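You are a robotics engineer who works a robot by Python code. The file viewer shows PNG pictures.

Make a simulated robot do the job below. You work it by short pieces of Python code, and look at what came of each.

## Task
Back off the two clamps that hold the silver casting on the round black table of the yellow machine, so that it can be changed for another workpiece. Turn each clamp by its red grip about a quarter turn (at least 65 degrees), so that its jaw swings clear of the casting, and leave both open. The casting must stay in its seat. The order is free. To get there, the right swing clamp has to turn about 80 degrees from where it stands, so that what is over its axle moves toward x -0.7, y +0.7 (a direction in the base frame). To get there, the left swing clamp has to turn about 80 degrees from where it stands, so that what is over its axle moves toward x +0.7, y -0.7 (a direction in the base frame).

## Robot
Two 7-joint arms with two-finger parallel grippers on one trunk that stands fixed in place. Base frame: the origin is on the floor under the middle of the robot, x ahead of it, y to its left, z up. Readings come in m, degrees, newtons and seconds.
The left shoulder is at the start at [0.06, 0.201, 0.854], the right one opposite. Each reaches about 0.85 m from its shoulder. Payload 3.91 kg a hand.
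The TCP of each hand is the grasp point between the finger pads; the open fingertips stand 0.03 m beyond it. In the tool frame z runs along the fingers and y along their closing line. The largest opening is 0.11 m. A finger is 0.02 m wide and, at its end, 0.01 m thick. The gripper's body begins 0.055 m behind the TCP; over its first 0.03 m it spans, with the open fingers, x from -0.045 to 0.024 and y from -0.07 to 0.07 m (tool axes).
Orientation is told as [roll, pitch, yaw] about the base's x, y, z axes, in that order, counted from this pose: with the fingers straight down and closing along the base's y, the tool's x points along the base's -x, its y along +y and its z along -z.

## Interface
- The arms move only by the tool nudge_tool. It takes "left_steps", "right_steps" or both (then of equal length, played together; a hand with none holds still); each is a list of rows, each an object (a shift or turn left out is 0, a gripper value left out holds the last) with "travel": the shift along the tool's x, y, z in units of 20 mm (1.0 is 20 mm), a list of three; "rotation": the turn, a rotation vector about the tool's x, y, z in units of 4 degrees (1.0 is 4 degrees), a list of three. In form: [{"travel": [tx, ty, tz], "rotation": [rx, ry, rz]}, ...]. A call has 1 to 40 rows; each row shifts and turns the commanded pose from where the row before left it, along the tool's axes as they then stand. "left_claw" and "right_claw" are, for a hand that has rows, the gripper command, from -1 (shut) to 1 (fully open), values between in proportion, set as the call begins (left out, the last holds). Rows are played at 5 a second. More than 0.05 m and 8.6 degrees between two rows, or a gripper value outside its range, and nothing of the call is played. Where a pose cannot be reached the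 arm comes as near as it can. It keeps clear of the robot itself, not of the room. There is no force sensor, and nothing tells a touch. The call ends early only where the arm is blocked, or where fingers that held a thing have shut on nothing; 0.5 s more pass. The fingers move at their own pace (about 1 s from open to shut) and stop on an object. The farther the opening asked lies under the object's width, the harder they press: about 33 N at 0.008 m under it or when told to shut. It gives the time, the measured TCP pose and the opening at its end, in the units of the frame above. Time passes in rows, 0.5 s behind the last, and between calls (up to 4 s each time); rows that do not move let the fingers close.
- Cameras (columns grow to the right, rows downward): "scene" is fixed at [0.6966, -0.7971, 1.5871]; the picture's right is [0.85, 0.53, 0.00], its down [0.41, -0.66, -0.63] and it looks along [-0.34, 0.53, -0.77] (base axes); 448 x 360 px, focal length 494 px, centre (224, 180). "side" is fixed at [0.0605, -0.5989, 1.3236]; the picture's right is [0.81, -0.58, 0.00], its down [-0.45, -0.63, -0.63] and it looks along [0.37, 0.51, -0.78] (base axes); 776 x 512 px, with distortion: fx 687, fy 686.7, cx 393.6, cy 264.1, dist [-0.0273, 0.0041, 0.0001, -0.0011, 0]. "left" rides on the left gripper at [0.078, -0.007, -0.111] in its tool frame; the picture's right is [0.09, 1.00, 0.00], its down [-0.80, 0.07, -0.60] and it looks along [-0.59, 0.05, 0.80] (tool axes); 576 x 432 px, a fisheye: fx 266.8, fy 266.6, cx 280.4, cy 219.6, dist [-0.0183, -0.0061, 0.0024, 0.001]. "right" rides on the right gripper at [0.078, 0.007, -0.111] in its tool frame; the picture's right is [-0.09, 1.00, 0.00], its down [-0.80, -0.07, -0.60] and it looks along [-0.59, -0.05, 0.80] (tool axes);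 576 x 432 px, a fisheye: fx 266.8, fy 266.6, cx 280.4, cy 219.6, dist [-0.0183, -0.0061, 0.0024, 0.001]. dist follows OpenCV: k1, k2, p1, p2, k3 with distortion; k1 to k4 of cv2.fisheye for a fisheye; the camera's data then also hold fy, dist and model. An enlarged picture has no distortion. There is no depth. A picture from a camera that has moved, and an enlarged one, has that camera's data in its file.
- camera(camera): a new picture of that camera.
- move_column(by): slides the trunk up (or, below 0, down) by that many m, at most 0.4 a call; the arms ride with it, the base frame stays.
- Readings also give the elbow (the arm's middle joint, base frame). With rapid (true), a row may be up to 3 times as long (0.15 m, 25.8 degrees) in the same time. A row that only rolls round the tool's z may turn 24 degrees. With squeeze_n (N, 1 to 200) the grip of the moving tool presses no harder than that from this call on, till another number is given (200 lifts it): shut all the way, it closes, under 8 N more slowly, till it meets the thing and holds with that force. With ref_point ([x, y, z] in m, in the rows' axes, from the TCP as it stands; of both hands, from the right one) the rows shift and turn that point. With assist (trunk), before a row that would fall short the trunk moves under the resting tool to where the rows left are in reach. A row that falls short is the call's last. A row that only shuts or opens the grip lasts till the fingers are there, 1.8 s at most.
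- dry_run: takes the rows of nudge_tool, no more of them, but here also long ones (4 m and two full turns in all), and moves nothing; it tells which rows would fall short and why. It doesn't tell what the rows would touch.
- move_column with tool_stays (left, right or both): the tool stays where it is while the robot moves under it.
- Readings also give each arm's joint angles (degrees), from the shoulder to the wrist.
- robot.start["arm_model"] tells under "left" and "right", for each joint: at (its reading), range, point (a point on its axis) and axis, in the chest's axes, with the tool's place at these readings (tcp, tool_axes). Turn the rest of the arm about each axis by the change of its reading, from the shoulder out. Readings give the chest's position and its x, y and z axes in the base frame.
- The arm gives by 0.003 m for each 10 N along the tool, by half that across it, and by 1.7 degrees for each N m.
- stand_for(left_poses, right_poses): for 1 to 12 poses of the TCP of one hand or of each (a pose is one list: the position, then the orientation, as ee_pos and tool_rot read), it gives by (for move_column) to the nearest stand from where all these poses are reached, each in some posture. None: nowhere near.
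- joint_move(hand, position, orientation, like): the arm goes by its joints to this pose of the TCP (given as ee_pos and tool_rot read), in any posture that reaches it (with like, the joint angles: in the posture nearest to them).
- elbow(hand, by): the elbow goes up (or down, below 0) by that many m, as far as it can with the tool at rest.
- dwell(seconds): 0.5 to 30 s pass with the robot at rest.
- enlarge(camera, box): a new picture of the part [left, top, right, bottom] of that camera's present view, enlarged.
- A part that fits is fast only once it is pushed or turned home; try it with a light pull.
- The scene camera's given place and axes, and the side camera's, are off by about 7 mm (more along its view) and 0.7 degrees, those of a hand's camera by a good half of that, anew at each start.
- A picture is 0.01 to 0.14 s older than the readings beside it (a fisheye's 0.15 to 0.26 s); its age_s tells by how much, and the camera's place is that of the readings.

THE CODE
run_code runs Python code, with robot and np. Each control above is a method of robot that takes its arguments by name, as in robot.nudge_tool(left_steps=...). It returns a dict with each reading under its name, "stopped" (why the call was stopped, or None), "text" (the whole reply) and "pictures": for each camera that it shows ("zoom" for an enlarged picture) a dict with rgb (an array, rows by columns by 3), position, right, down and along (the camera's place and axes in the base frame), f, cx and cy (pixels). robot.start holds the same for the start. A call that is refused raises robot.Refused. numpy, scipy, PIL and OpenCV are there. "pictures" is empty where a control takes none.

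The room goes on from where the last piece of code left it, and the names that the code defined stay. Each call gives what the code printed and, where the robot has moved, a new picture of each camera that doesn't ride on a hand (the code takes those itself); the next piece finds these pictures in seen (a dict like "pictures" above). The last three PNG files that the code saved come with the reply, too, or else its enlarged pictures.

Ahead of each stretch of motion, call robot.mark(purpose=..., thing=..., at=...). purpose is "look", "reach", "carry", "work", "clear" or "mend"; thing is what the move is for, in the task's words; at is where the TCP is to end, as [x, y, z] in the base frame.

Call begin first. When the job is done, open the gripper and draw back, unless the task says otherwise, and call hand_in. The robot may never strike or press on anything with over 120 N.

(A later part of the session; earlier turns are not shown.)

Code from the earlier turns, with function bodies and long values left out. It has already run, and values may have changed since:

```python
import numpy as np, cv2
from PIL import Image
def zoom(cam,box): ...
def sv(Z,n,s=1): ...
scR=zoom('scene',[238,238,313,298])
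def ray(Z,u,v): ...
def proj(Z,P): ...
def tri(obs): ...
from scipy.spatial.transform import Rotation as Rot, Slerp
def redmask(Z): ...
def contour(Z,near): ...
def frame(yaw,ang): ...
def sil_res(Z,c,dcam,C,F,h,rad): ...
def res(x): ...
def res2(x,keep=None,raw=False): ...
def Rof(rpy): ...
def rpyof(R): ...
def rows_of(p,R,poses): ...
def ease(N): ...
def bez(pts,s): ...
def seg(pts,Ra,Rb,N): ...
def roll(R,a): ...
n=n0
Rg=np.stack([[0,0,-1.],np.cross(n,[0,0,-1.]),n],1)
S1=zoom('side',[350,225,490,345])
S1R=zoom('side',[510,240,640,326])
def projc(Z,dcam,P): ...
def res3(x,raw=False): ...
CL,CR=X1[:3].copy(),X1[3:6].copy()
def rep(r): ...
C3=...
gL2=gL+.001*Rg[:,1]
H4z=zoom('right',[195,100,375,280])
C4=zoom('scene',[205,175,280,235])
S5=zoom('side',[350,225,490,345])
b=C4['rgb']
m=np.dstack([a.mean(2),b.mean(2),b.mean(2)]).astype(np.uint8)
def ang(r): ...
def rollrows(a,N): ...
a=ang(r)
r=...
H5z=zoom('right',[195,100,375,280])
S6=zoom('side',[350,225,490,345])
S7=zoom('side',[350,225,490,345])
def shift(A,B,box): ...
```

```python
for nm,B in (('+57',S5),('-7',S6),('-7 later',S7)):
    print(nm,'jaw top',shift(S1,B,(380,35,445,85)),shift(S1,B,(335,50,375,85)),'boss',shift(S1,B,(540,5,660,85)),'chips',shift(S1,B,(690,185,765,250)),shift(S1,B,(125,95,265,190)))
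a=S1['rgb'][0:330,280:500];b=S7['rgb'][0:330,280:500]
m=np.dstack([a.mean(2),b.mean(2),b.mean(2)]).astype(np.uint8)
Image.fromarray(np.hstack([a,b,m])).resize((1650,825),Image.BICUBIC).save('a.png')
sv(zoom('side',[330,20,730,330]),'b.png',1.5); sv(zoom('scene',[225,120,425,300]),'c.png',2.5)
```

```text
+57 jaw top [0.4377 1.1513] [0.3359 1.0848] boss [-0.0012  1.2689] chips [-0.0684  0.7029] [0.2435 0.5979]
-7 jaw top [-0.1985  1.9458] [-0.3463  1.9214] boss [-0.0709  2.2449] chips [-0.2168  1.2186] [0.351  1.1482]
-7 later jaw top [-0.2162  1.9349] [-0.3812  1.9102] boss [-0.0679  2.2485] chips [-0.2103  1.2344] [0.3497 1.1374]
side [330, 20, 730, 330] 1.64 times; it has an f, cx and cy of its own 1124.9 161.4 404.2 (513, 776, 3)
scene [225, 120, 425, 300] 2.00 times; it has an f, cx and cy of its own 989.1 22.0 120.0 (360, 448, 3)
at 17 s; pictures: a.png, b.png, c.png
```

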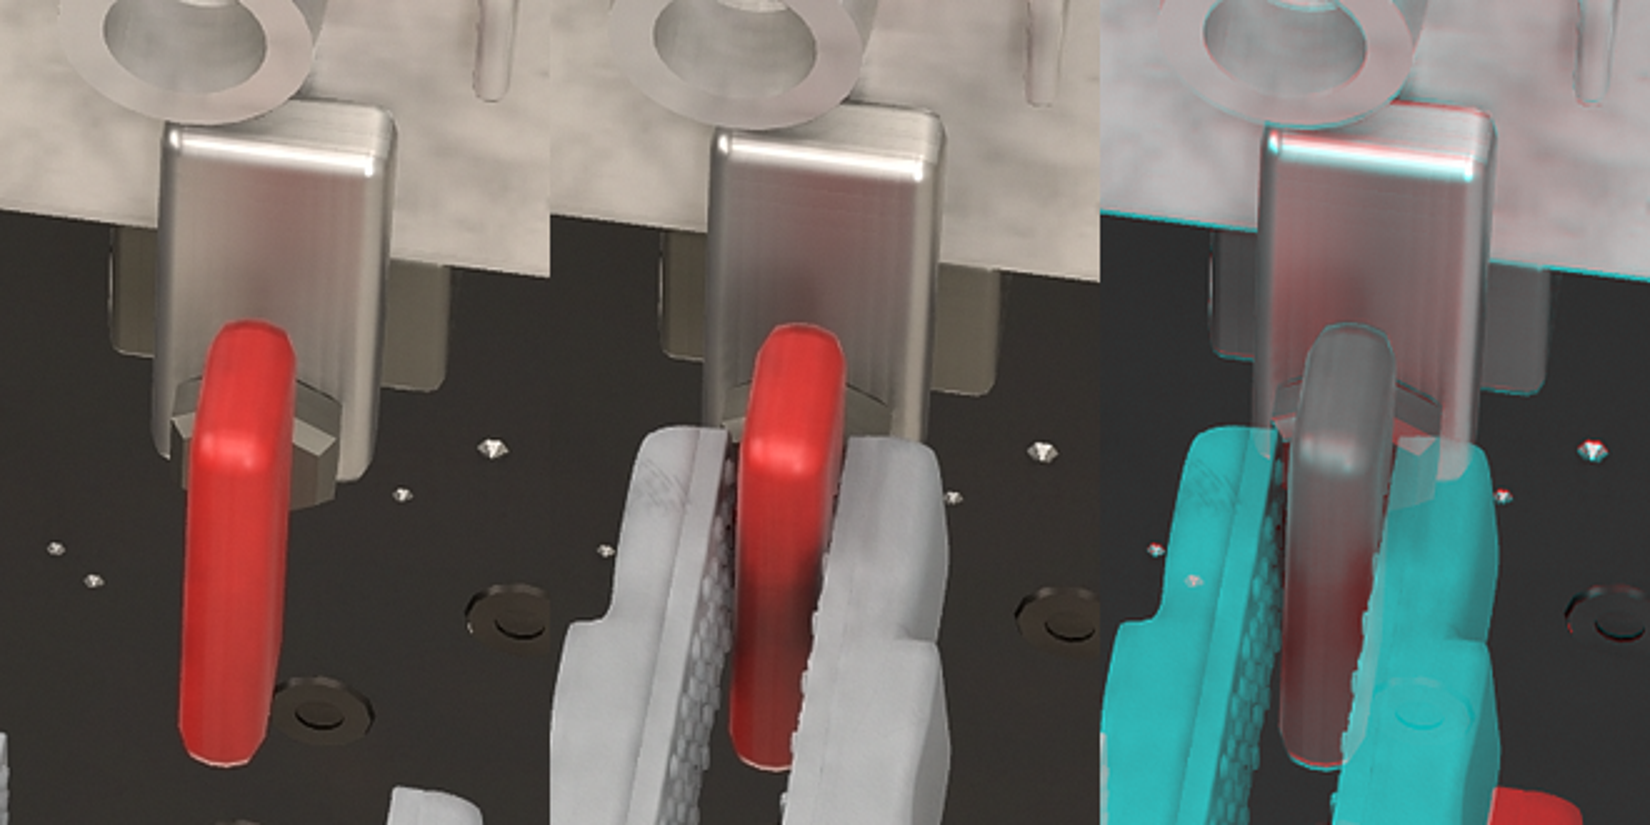

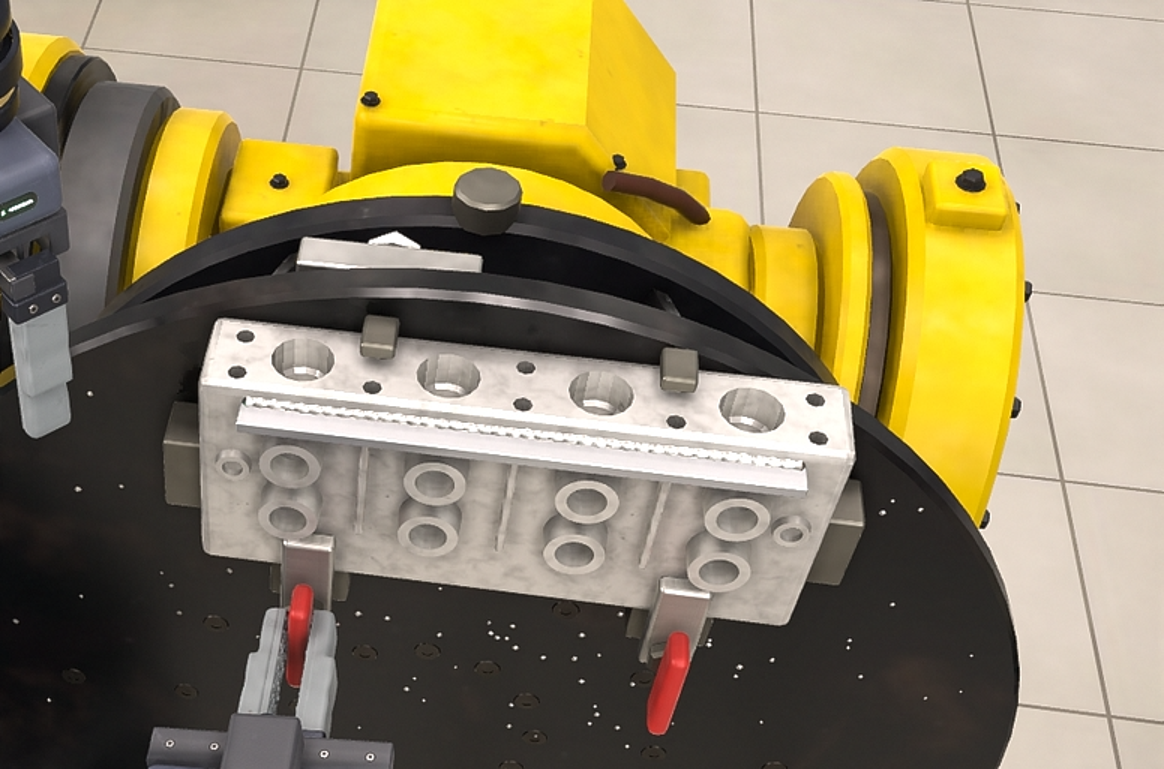

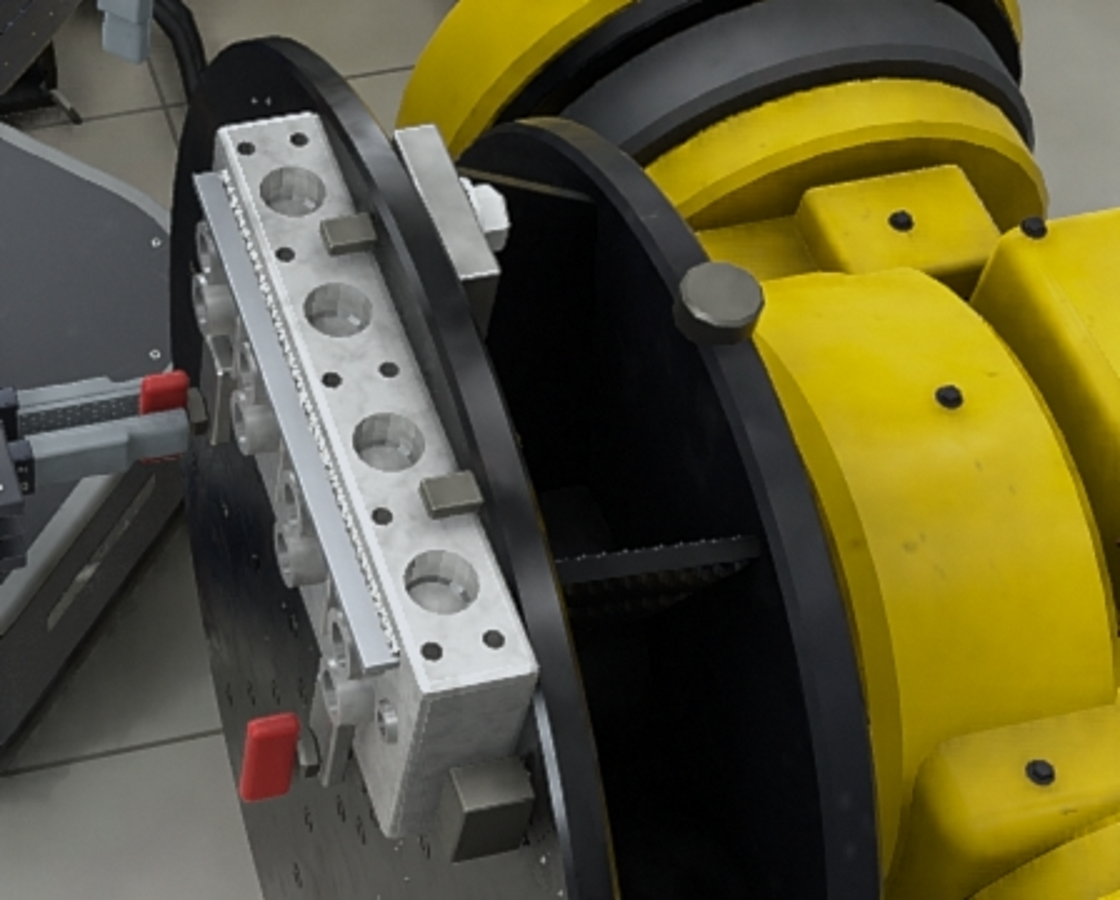

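```python
acmd=15+(-9-14.3); cmd=(gL2,roll(Rg,acmd))
for tot in (-20,-45,-75,-100):
    print(tot,robot.dry_run(right_steps=[{'rotation':[0,0,-1.25]}]*int(-tot/5))['text'])
```

```text
-20 every row is in reach
-45 right hand would fall short: row 5 (row 5: joint 2, 7 at its end (1 is at the shoulder); short by 0.003 m and 5.0 degrees; another posture of the arm reaches the last pose; with assist the robot looks for a place from which the rows are in reach)
-75 right hand would fall short: row 5 (row 5: joint 2, 7 at its end (1 is at the shoulder); short by 0.003 m and 5.0 degrees; another posture of the arm reaches the last pose; with assist the robot looks for a place from which the rows are in reach)
-100 right hand would fall short: row 5 (row 5: joint 2, 7 at its end (1 is at the shoulder); short by 0.003 m and 5.0 degrees; another posture of the arm reaches the last pose; with assist the robot looks for a place from which the rows are in reach)
at 17 s; pictures: scene, side
```

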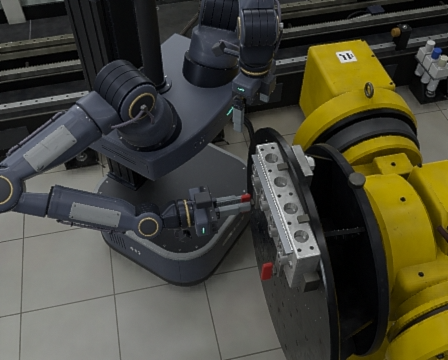

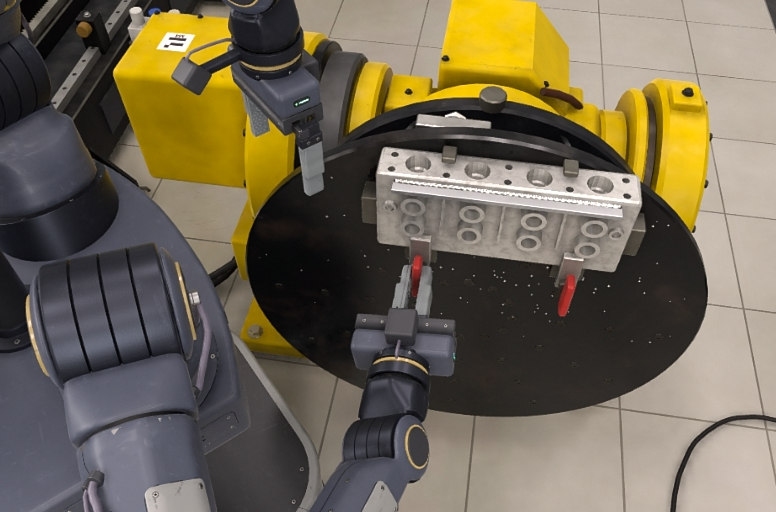

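```python
robot.mark(purpose='work',thing='red grip of the swing clamp on the robot\'s left',at=[float(a) for a in gL2])
r=robot.nudge_tool(right_steps=rollrows(-15,5)); acmd-=15; cmd=(gL2,roll(Rg,acmd)); print(acmd); rep(r)
H6z=zoom('right',[195,100,375,280]); sv(H6z,'a.png',1.3); S8=zoom('side',[350,225,490,345]); sv(S8,'b.png',1.3)
```

```text
-23.3
None 18.7 [0.3662, -0.2186, 0.6705] err [-0.0011  0.0018 -0.0005] rot [ -0.0988  -0.0188 -21.5   ] open 0.0166 [-74.9, -83.6, -122.2, 126.7, 21.1, 23.6, -169.7] [360.0, 0.0]
right [195, 100, 375, 280] 2.83 times; it has an f, cx and cy of its own 755.8 271.8 388.8 (576, 576, 3)
side [350, 225, 490, 345] 4.27 times; it has an f, cx and cy of its own 2933.0 274.9 167.0 (513, 776, 3)
at 19 s; pictures: scene, side, a.png, b.png
```

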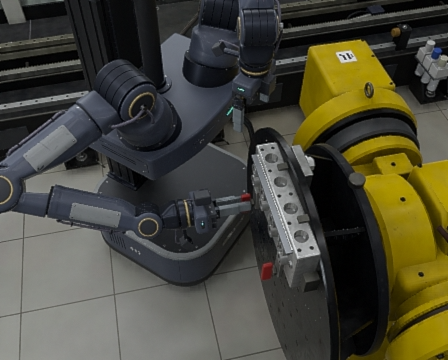

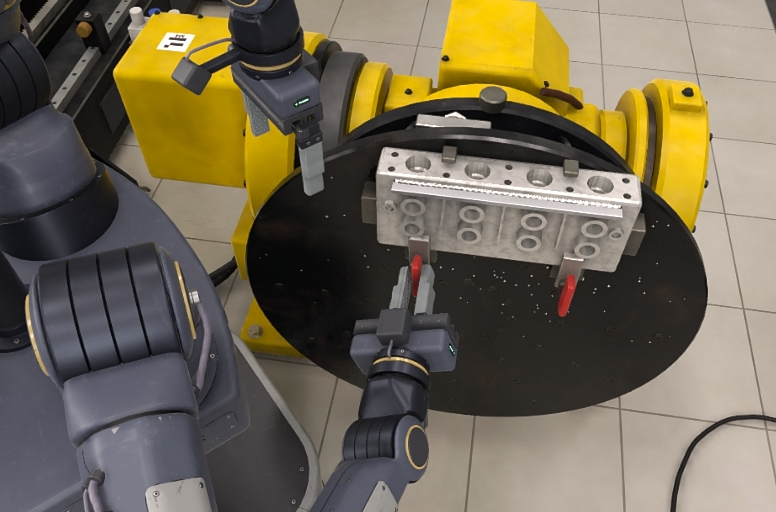

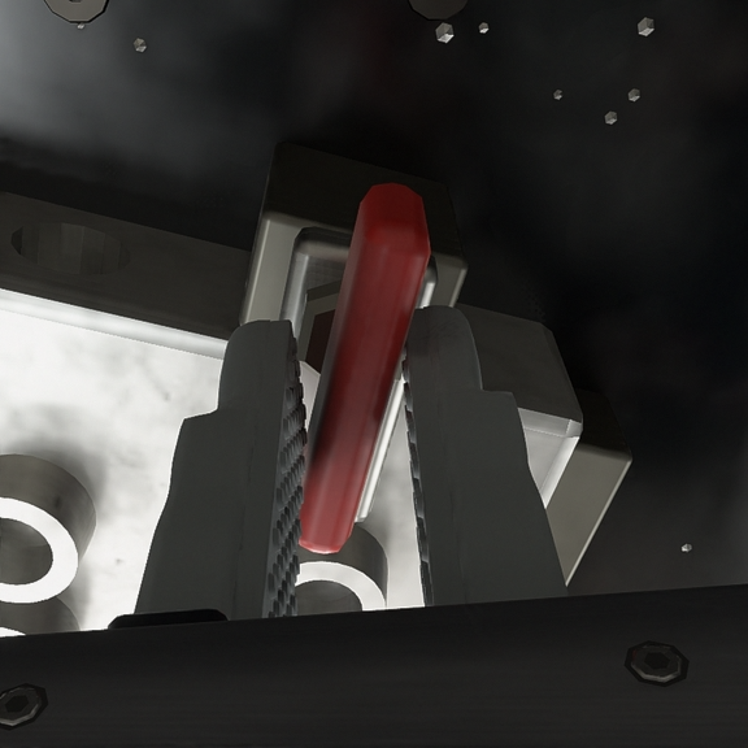

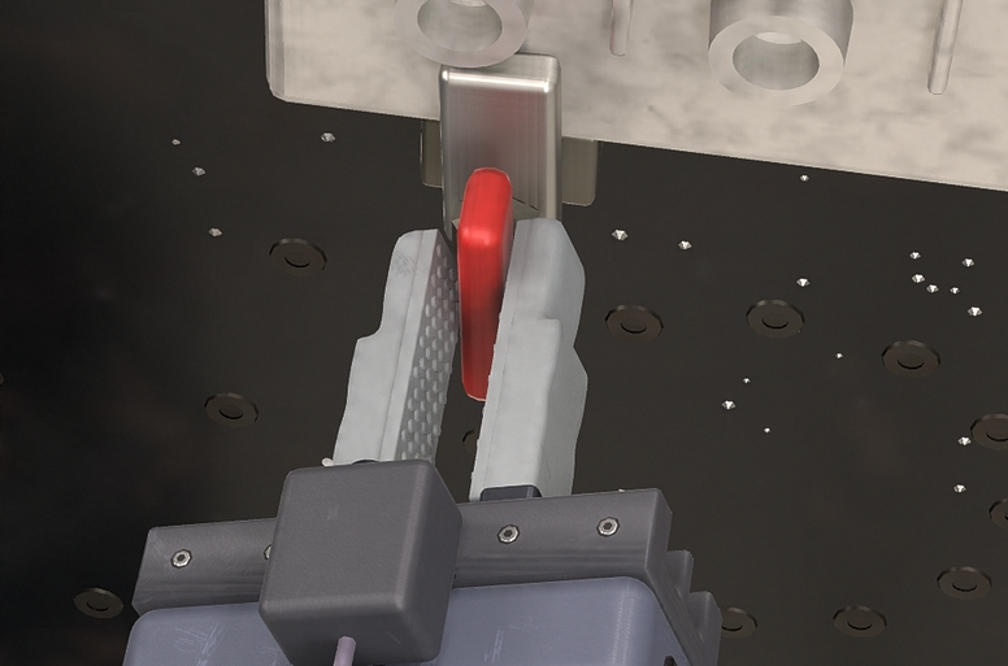

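```python
print('jaw px',shift(S7,S8,(380,35,445,85)))
st=np.array([3,4,4,4,5,10,18,22,22,22,22,22,20,14,8.8])
rows=[{'rotation':[0,0,float(a)/4]} for a in st]
d=robot.dry_run(right_steps=rows+[{'rotation':[0,0,-2.]}]*15); print(d['text'])
if 'every row is in reach' in d['text']:
    robot.mark(purpose='mend',thing='red grip of the right swing clamp (on the robot\'s left)',at=[float(a) for a in gL2])
    r=robot.nudge_tool(right_steps=rows,right_claw=0.5); acmd+=st.sum(); cmd=(gL2,roll(Rg,acmd)); print(acmd); rep(r)
    H7z=zoom('right',[180,100,380,280]); sv(H7z,'a.png',1.5); S9=zoom('side',[350,225,490,345]); sv(S9,'b.png',1.3); C9=zoom('scene',[205,175,280,235]); sv(C9,'c.png',2)
```

```text
jaw px [-5.2052 -0.4656]
every row is in reach
177.5
None 22.0 [0.3677, -0.2191, 0.6717] err [0.0004 0.0013 0.0007] rot [ -0.1124   0.     177.401 ] open 0.0824 [-89.5, -66.9, -139.0, 126.8, 60.7, 39.6, -4.8] [180.0, -200.0]
right [180, 100, 380, 280] 2.52 times; it has an f, cx and cy of its own 672.7 289.0 378.3 (576, 576, 3)
side [350, 225, 490, 345] 4.27 times; it has an f, cx and cy of its own 2933.0 274.9 167.0 (513, 776, 3)
scene [205, 175, 280, 235] 5.97 times; it has an f, cx and cy of its own 2954.1 113.5 30.7 (360, 448, 3)
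at 22 s; pictures: scene, side, a.png, b.png, c.png
```

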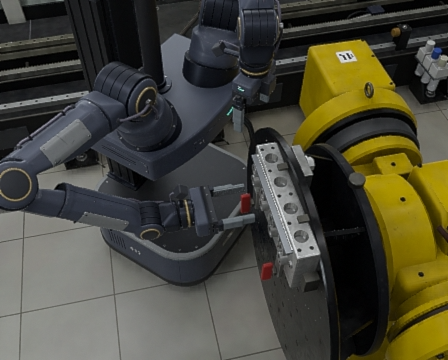

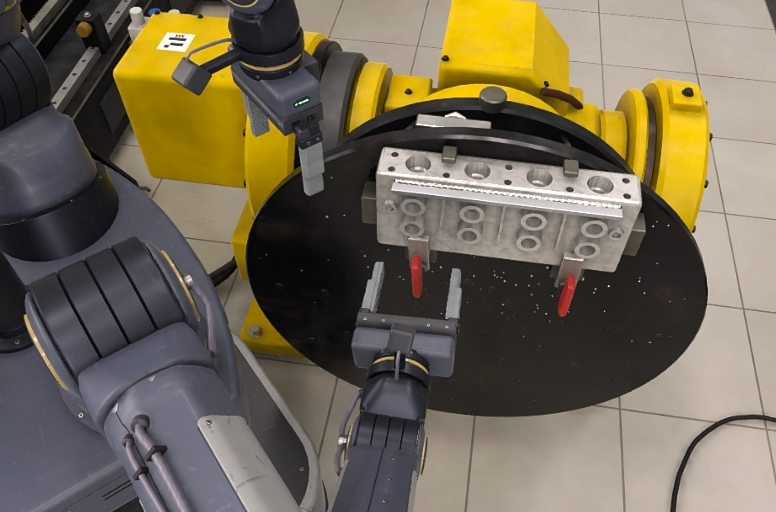

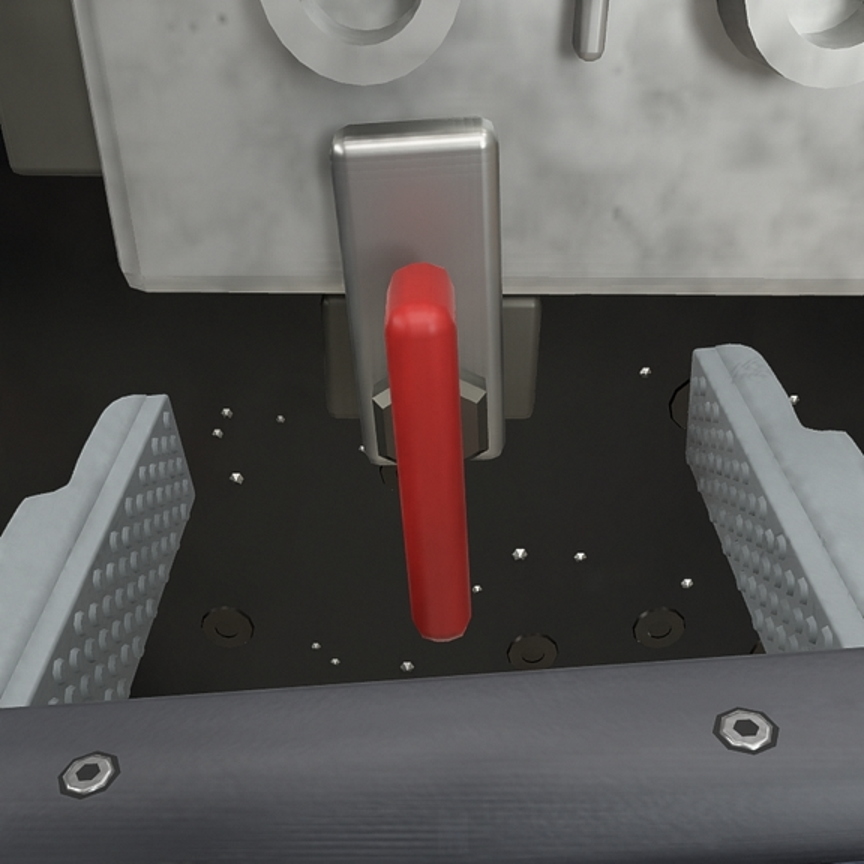

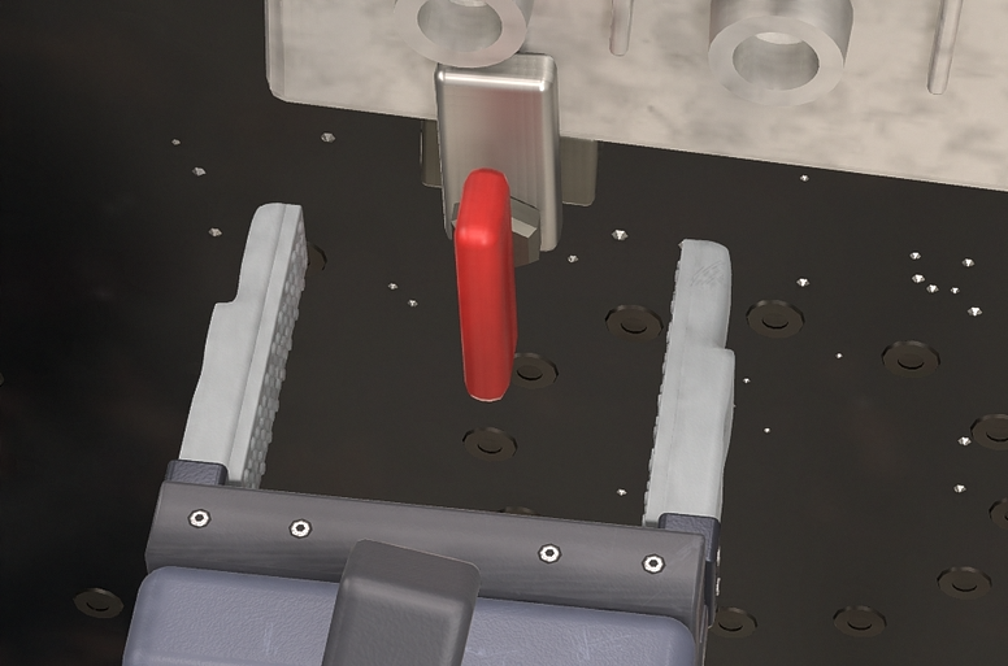

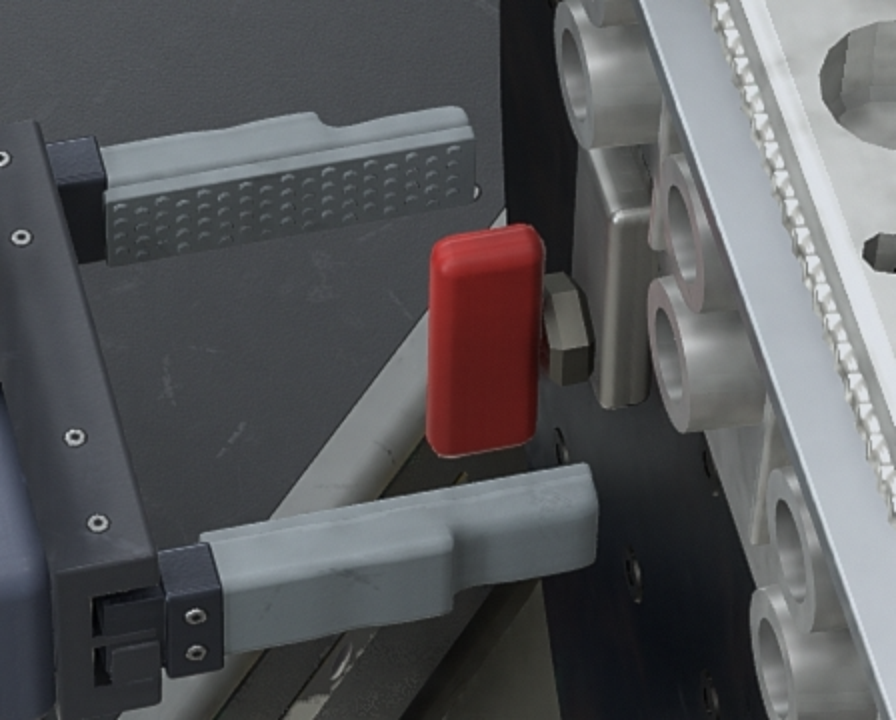

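```python
def ang(r):
    return acmd+np.degrees(Rot.from_matrix(roll(Rg,acmd).T@Rof(r['right_tool_rot'])).as_rotvec())[2]
def slip(r): return float(np.interp(r['right_opening'],[.0098,.012,.0166,.0225,.031,.0476],[0,6.6,19,30,42,57.3]))
def turn(a,N):
    global acmd,cmd
    r=robot.nudge_tool(right_steps=rollrows(a,N)); acmd+=a; cmd=(cmd[0],roll(Rg,acmd)); rep(r); print('cmd',acmd,'hand',ang(r),'slip',slip(r)); return r
robot.mark(purpose='work',thing='red grip of the right swing clamp (on the robot\'s left)',at=[float(a) for a in gL2])
r=robot.nudge_tool(right_steps=[{}],right_claw=-1); rep(r)
r=turn(-38,9)
done=180-ang(r)-slip(r); print('clamp',done)
if r['stopped'] is None and slip(r)<27:
    r=turn(-25,5); done=180-ang(r)-slip(r); print('clamp',done)
H8z=zoom('right',[180,100,380,280]); sv(H8z,'a.png',1.5); S10=zoom('side',[350,225,490,345]); sv(S10,'b.png',1.3)
```

```text
None 23.3 [0.3675, -0.2189, 0.6716] err [0.0002 0.0015 0.0006] rot [  0.0047  -0.154  176.4999] open 0.0098 [-89.3, -67.0, -138.8, 126.9, 60.5, 39.3, -5.7] [180.0, -200.0]
None 25.5 [0.3668, -0.2193, 0.6708] err [-0.0005  0.0011 -0.0002] rot [ -0.0886   0.     140.2   ] open 0.0141 [-83.7, -72.3, -132.9, 126.7, 50.9, 33.1, -34.5] [220.0, -160.0]
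cmd 139.5 hand 140.2000557777489 slip 12.26086956521739
clamp 27.53907465703371
None 26.7 [0.3651, -0.2204, 0.6699] err [-0.0022 -0.     -0.0011] rot [ -0.1266   0.2023 115.8999] open 0.014 [-80.2, -76.0, -129.2, 126.6, 42.3, 29.5, -51.6] [240.0, -140.0]
cmd 114.5 hand 115.89999857842346 slip 11.991304347826087
clamp 52.10869707375045
right [180, 100, 380, 280] 2.52 times; it has an f, cx and cy of its own 672.7 289.0 378.3 (576, 576, 3)
side [350, 225, 490, 345] 4.27 times; it has an f, cx and cy of its own 2933.0 274.9 167.0 (513, 776, 3)
at 27 s; pictures: scene, side, a.png, b.png
```

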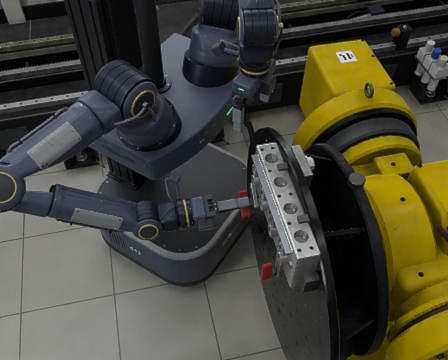

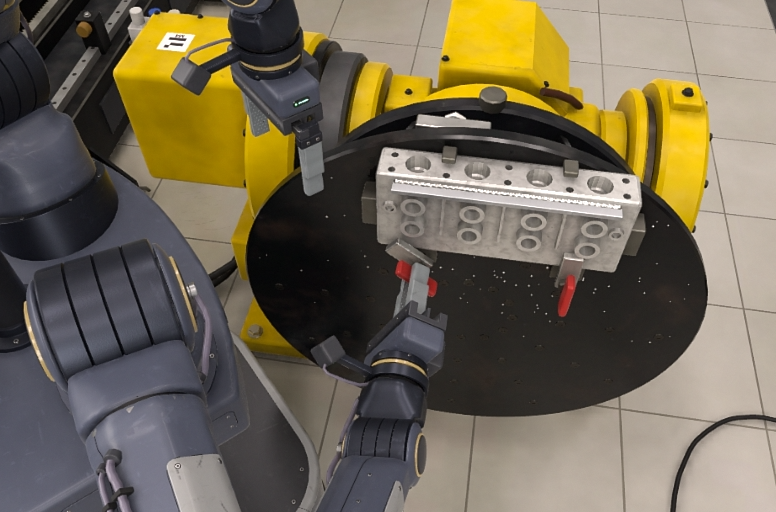

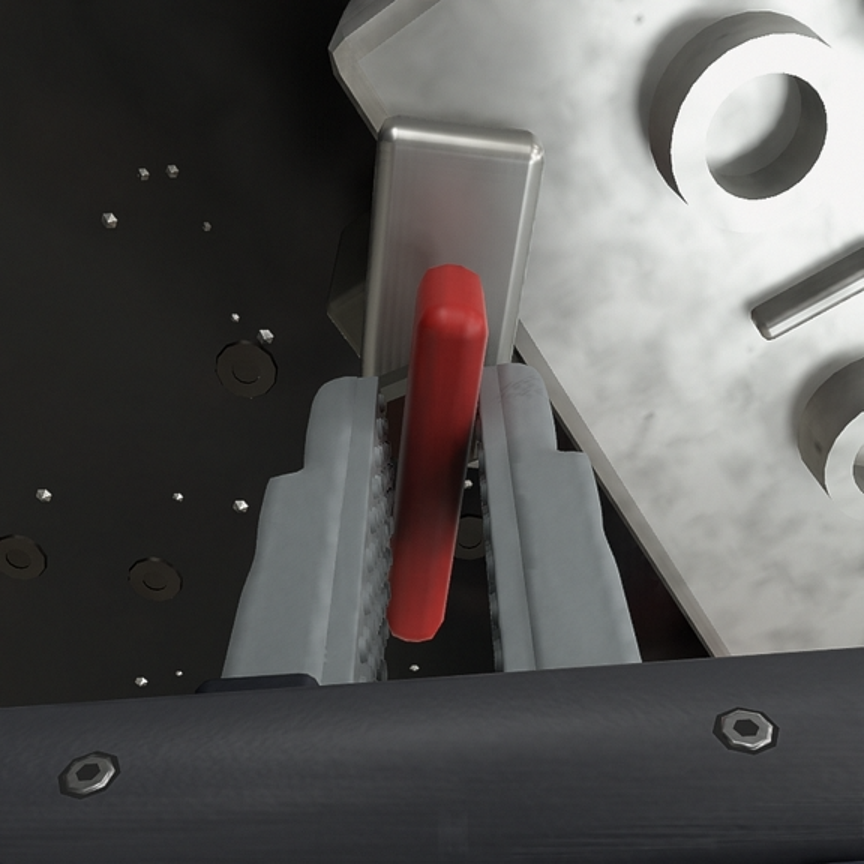

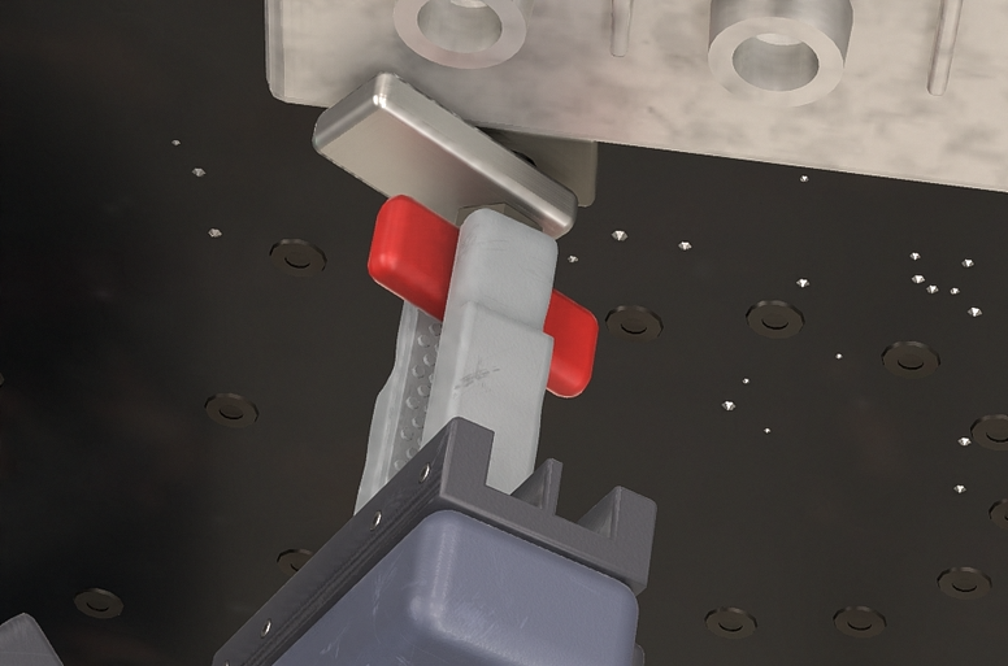

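```python
r=turn(-33,7); done=180-ang(r)-slip(r); print('clamp',done)
H9z=zoom('right',[180,100,380,280]); sv(H9z,'a.png',1.5); S11=zoom('side',[350,225,490,345]); sv(S11,'b.png',1.3)
S11R=zoom('side',[510,240,640,326]); C11R=zoom('scene',[238,238,313,298])
for A,B in ((S1R,S11R),(scR,C11R)): print('other grip px shift',np.argwhere(redmask(B)).mean(0)[::-1]-np.argwhere(redmask(A)).mean(0)[::-1])
print('boss',shift(S1,S11,(540,5,660,85)),'chips',shift(S1,S11,(690,185,765,250)))
```

```text
None 28.5 [0.3621, -0.2229, 0.6689] err [-0.0052 -0.0025 -0.0021] rot [-0.1638  0.     82.9   ] open 0.0143 [-76.1, -80.6, -124.9, 126.6, 28.9, 26.0, -72.9] [270.0, -100.0]
cmd 81.5 hand 82.90008579865834 slip 12.8
clamp 84.29991420134166
right [180, 100, 380, 280] 2.52 times; it has an f, cx and cy of its own 672.7 289.0 378.3 (576, 576, 3)
side [350, 225, 490, 345] 4.27 times; it has an f, cx and cy of its own 2933.0 274.9 167.0 (513, 776, 3)
side [510, 240, 640, 326] 5.92 times; it has an f, cx and cy of its own 4067.7 -690.2 144.0 (513, 776, 3)
scene [238, 238, 313, 298] 5.97 times; it has an f, cx and cy of its own 2954.1 -83.6 -345.7 (360, 448, 3)
other grip px shift [-0.7779  4.3033]
other grip px shift [-1.2956  1.5425]
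boss [-0.3304  3.7617] chips [-0.2588  2.0237]
at 28 s; pictures: scene, side, a.png, b.png
```

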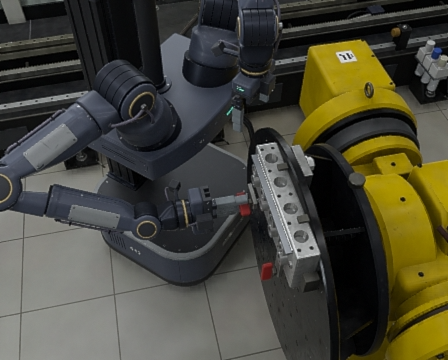

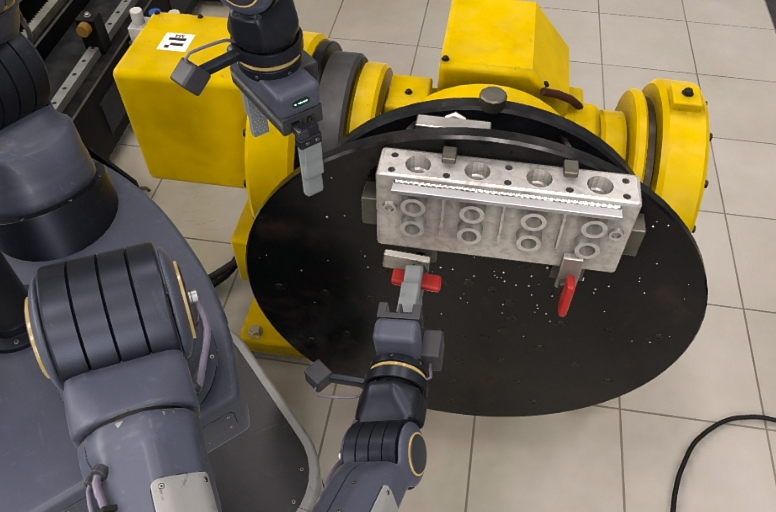

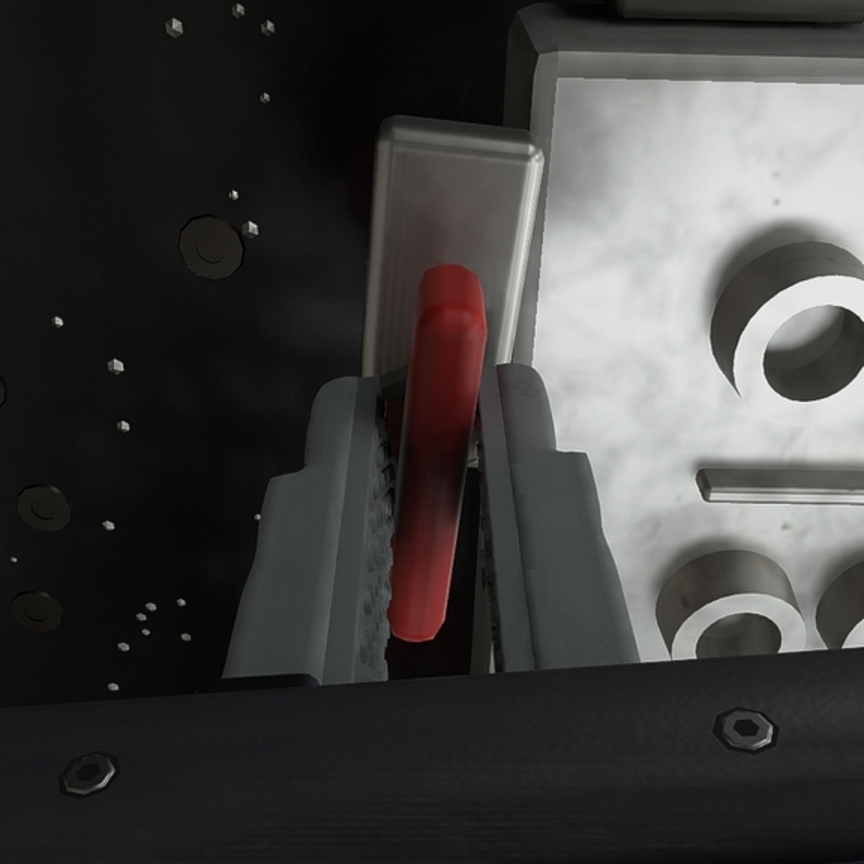

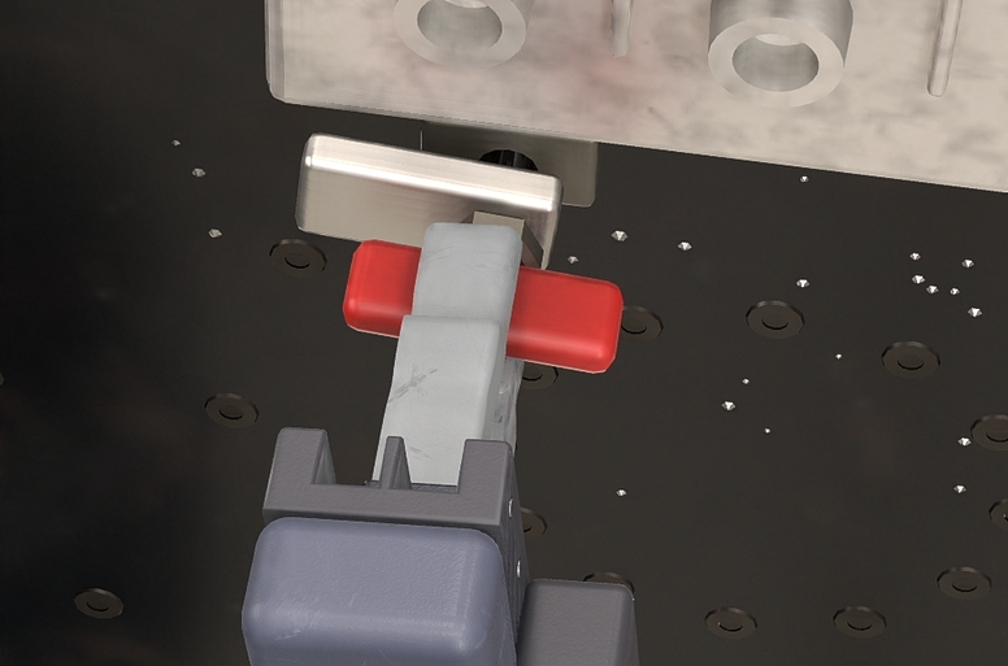

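```python
gR=gL2+(CR-CL)-.0007*n
ss=ease(15)
def sm(t): t=np.clip(t,0,1); return .6*t+.4*(3*t*t-2*t**3)
poses=[(bez([gL2,gL2-.085*n,gR-.085*n,gR],s),roll(Rg,acmd*(1-sm((i-.5)/12.5)))) for i,s in enumerate(ss)]
rows=rows_of(*cmd,poses); print(max(np.linalg.norm(q['travel']) for q in rows)*.02,max(np.linalg.norm(q['rotation']) for q in rows)*4)
print(np.array([np.r_[Rg.T@(p-gL2),np.degrees(Rot.from_matrix(Rg.T@Q).as_rotvec())[2]] for p,Q in poses]))
d=robot.dry_run(right_steps=rows+[{'rotation':[0,0,2.]}]*14); print(d['text'])
if 'every row is in reach' in d['text']:
    robot.mark(purpose='clear',thing='red grip of the right swing clamp (on the robot\'s left)',at=[float(a) for a in gL2])
    r=robot.nudge_tool(right_steps=[{}],right_claw=-0.2); rep(r)
    if r['right_opening']>.035 and np.linalg.norm(np.array(r['right_ee_pos'])-cmd[0])<.008:
        robot.mark(purpose='reach',thing='red grip of the left swing clamp (on the robot\'s right)',at=[float(a) for a in gR])
        r=robot.nudge_tool(right_steps=rows); cmd=poses[-1]; acmd=0.; rep(r); rdR=r
        H10z=zoom('right',[205,100,355,250]); sv(H10z,'a.png',1.3); S12=zoom('side',[360,200,640,385]); sv(S12,'b.png',1.5); C12=zoom('scene',[225,240,300,300]); sv(C12,'c.png',2)
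```

```text
0.023235372132732933 7.809395200000001
[[ 0.     -0.0006 -0.0085 81.5   ]
 [ 0.     -0.0035 -0.0193 79.3917]
 [ 0.     -0.0099 -0.0312 74.3363]
 [ 0.0001 -0.0207 -0.0427 68.3296]
 [ 0.0001 -0.0363 -0.0525 61.5718]
 [ 0.0002 -0.0558 -0.0598 54.2631]
 [ 0.0003 -0.0781 -0.0636 46.6039]
 [ 0.0004 -0.1013 -0.0637 38.7945]
 [ 0.0005 -0.1236 -0.06   31.0352]
 [ 0.0006 -0.1431 -0.053  23.5262]
 [ 0.0006 -0.1586 -0.0432 16.468 ]
 [ 0.0007 -0.1695 -0.0318 10.0606]
 [ 0.0007 -0.1759 -0.02    4.5045]
 [ 0.0007 -0.1787 -0.0092  0.    ]
 [ 0.0007 -0.1794 -0.0007  0.    ]]
every row is in reach
None 29.5 [0.3675, -0.2188, 0.6722] err [0.0002 0.0016 0.0012] rot [ 0.4127 -0.0711 81.5002] open 0.0439 [-76.4, -81.4, -123.9, 127.0, 28.9, 24.3, -73.8] [270.0, -100.0]
None 32.9 [0.494, -0.3461, 0.6708] err [0.0004 0.0017 0.0005] rot [ 0.      0.0681 -0.0733] open 0.0439 [-92.2, -77.3, -117.7, 93.3, 21.7, 43.0, -130.5] [320.0, -50.0]
right [205, 100, 355, 250] 3.45 times; it has an f, cx and cy of its own 920.4 289.5 463.5 (576, 576, 3)
side [360, 200, 640, 385] 2.76 times; it has an f, cx and cy of its own 1894.8 92.6 177.6 (513, 776, 3)
scene [225, 240, 300, 300] 5.97 times; it has an f, cx and cy of its own 2954.1 -6.0 -357.6 (360, 448, 3)
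at 33 s; pictures: scene, side, a.png, b.png, c.png
```

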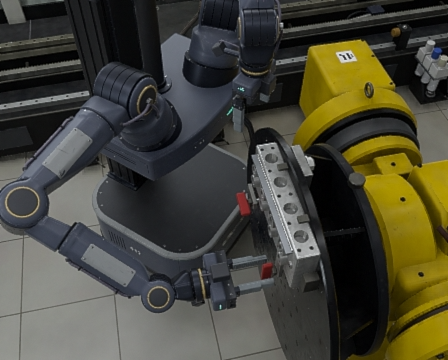

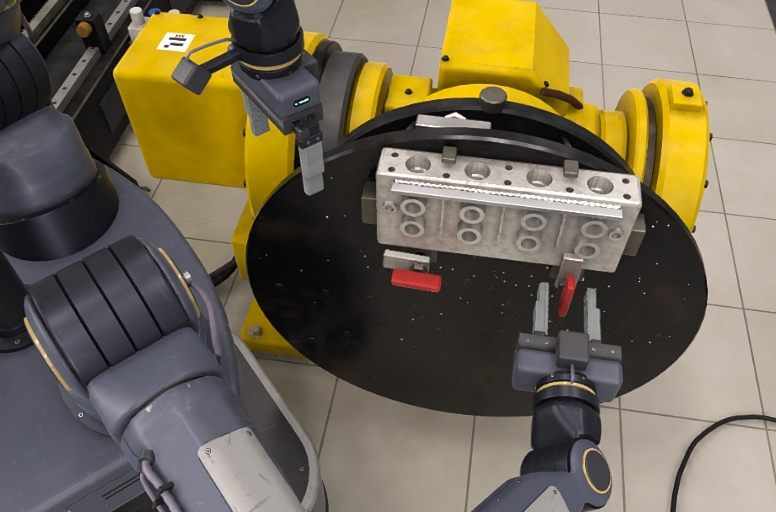

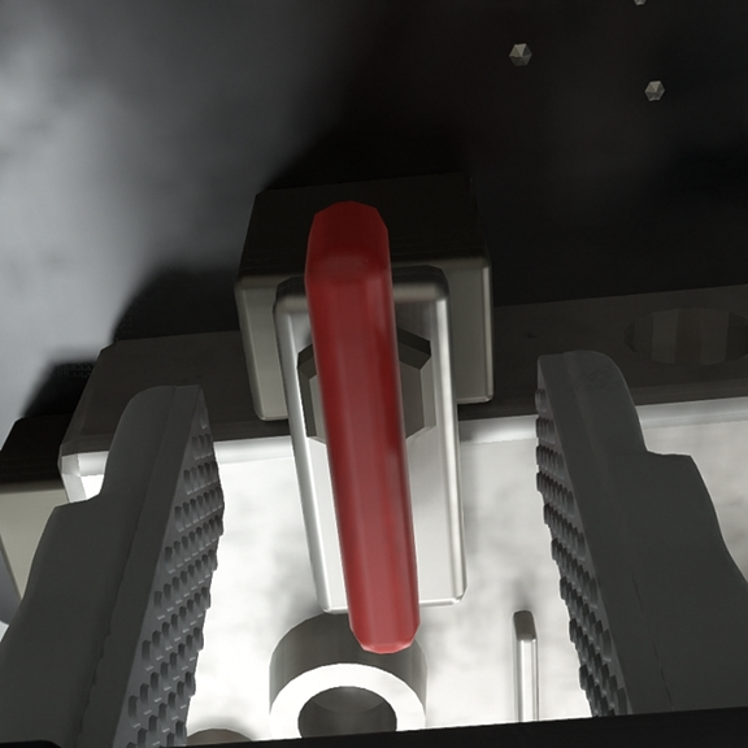

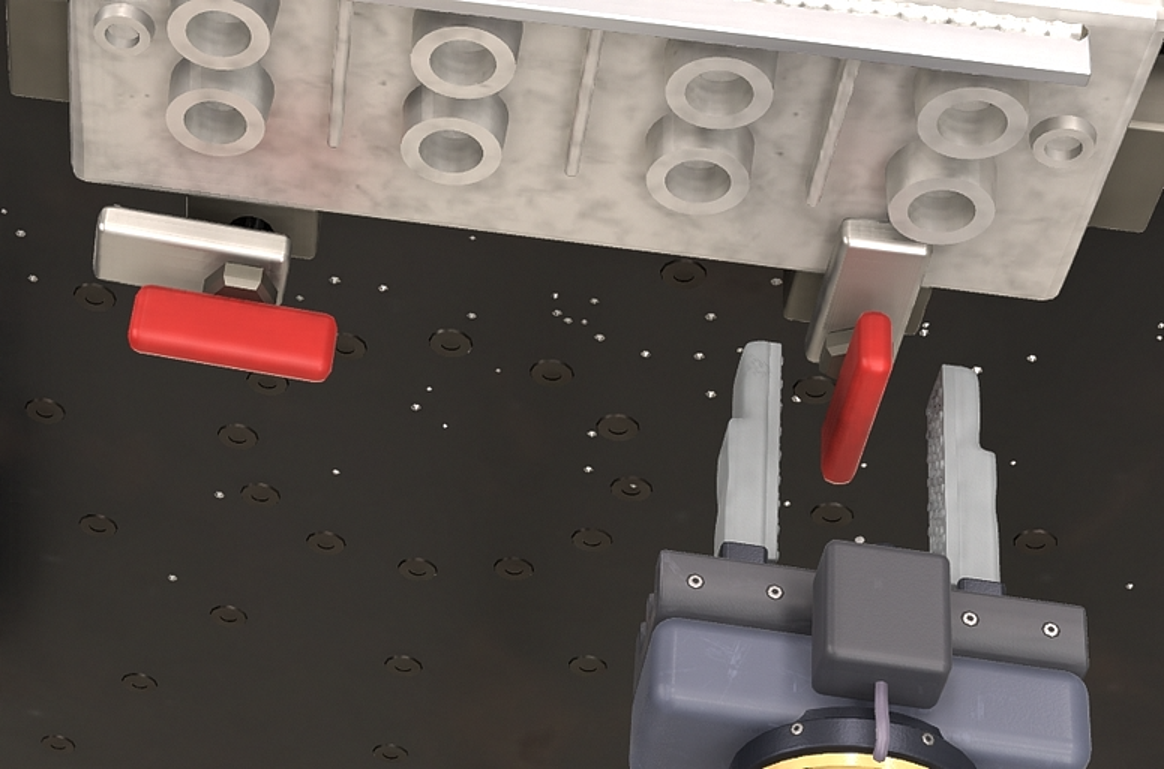

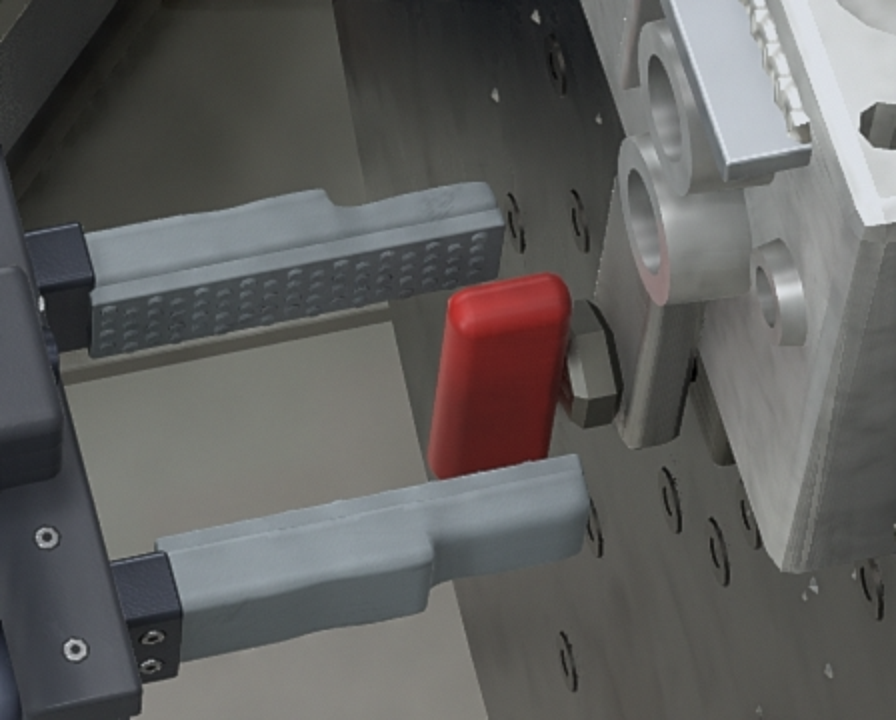

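```python
gR2=gR-.0007*Rg[:,1]+[0,0,-.0007]
def turn_to(a1,N):
    global acmd,cmd
    poses=[]
    for s in ease(N):
        a=acmd+(a1-acmd)*s; poses.append((gR2-n*.0063*(max(a-14,0)/84)**2,roll(Rg,a)))
    r=robot.nudge_tool(right_steps=rows_of(*cmd,poses)); acmd=a1; cmd=poses[-1]; rep(r); print('cmd',acmd,'hand',ang(r),'slip',slip(r),'clamp',ang(r)-slip(r)); return r
robot.mark(purpose='work',thing='red grip of the left swing clamp (on the robot\'s right)',at=[float(a) for a in gR2-.0063*n])
r=robot.nudge_tool(right_steps=[{}],right_claw=-1); rep(r)
if .007<r['right_opening']<.012:
    r=turn_to(31,7)
    if r['stopped'] is None and ang(r)-slip(r)>7:
        r=turn_to(98,13)
H11z=zoom('right',[180,100,380,280]); sv(H11z,'a.png',1.3); S13=zoom('side',[360,200,640,385]); sv(S13,'b.png',1.5)
```

```text
None 34.0 [0.4942, -0.3466, 0.6707] err [0.0006 0.0012 0.0004] rot [-0.   0.2  0. ] open 0.0098 [-92.1, -77.3, -117.7, 93.3, 21.7, 43.0, -130.3] [320.0, -50.0]
None 35.9 [0.4957, -0.3479, 0.6698] err [0.0018 0.0005 0.0002] rot [ 0.0977 -0.234  29.7991] open 0.0155 [-94.6, -73.7, -123.2, 92.9, 30.8, 45.7, -107.1] [290.0, -80.0]
cmd 31 hand 29.799134536483077 slip 16.03478260869565 clamp 13.764351927787427
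None 39.0 [0.4908, -0.3508, 0.6696] err [ 0.0011  0.0019 -0.    ] rot [ 0.0748 -0.4241 97.1991] open 0.0142 [-98.7, -68.0, -132.5, 92.7, 43.1, 50.8, -48.4] [220.0, -150.0]
cmd 98 hand 97.19948347531914 slip 12.530434782608697 clamp 84.66904869271045
right [180, 100, 380, 280] 2.52 times; it has an f, cx and cy of its own 672.7 289.0 378.3 (576, 576, 3)
side [360, 200, 640, 385] 2.76 times; it has an f, cx and cy of its own 1894.8 92.6 177.6 (513, 776, 3)
at 39 s; pictures: scene, side, a.png, b.png
```

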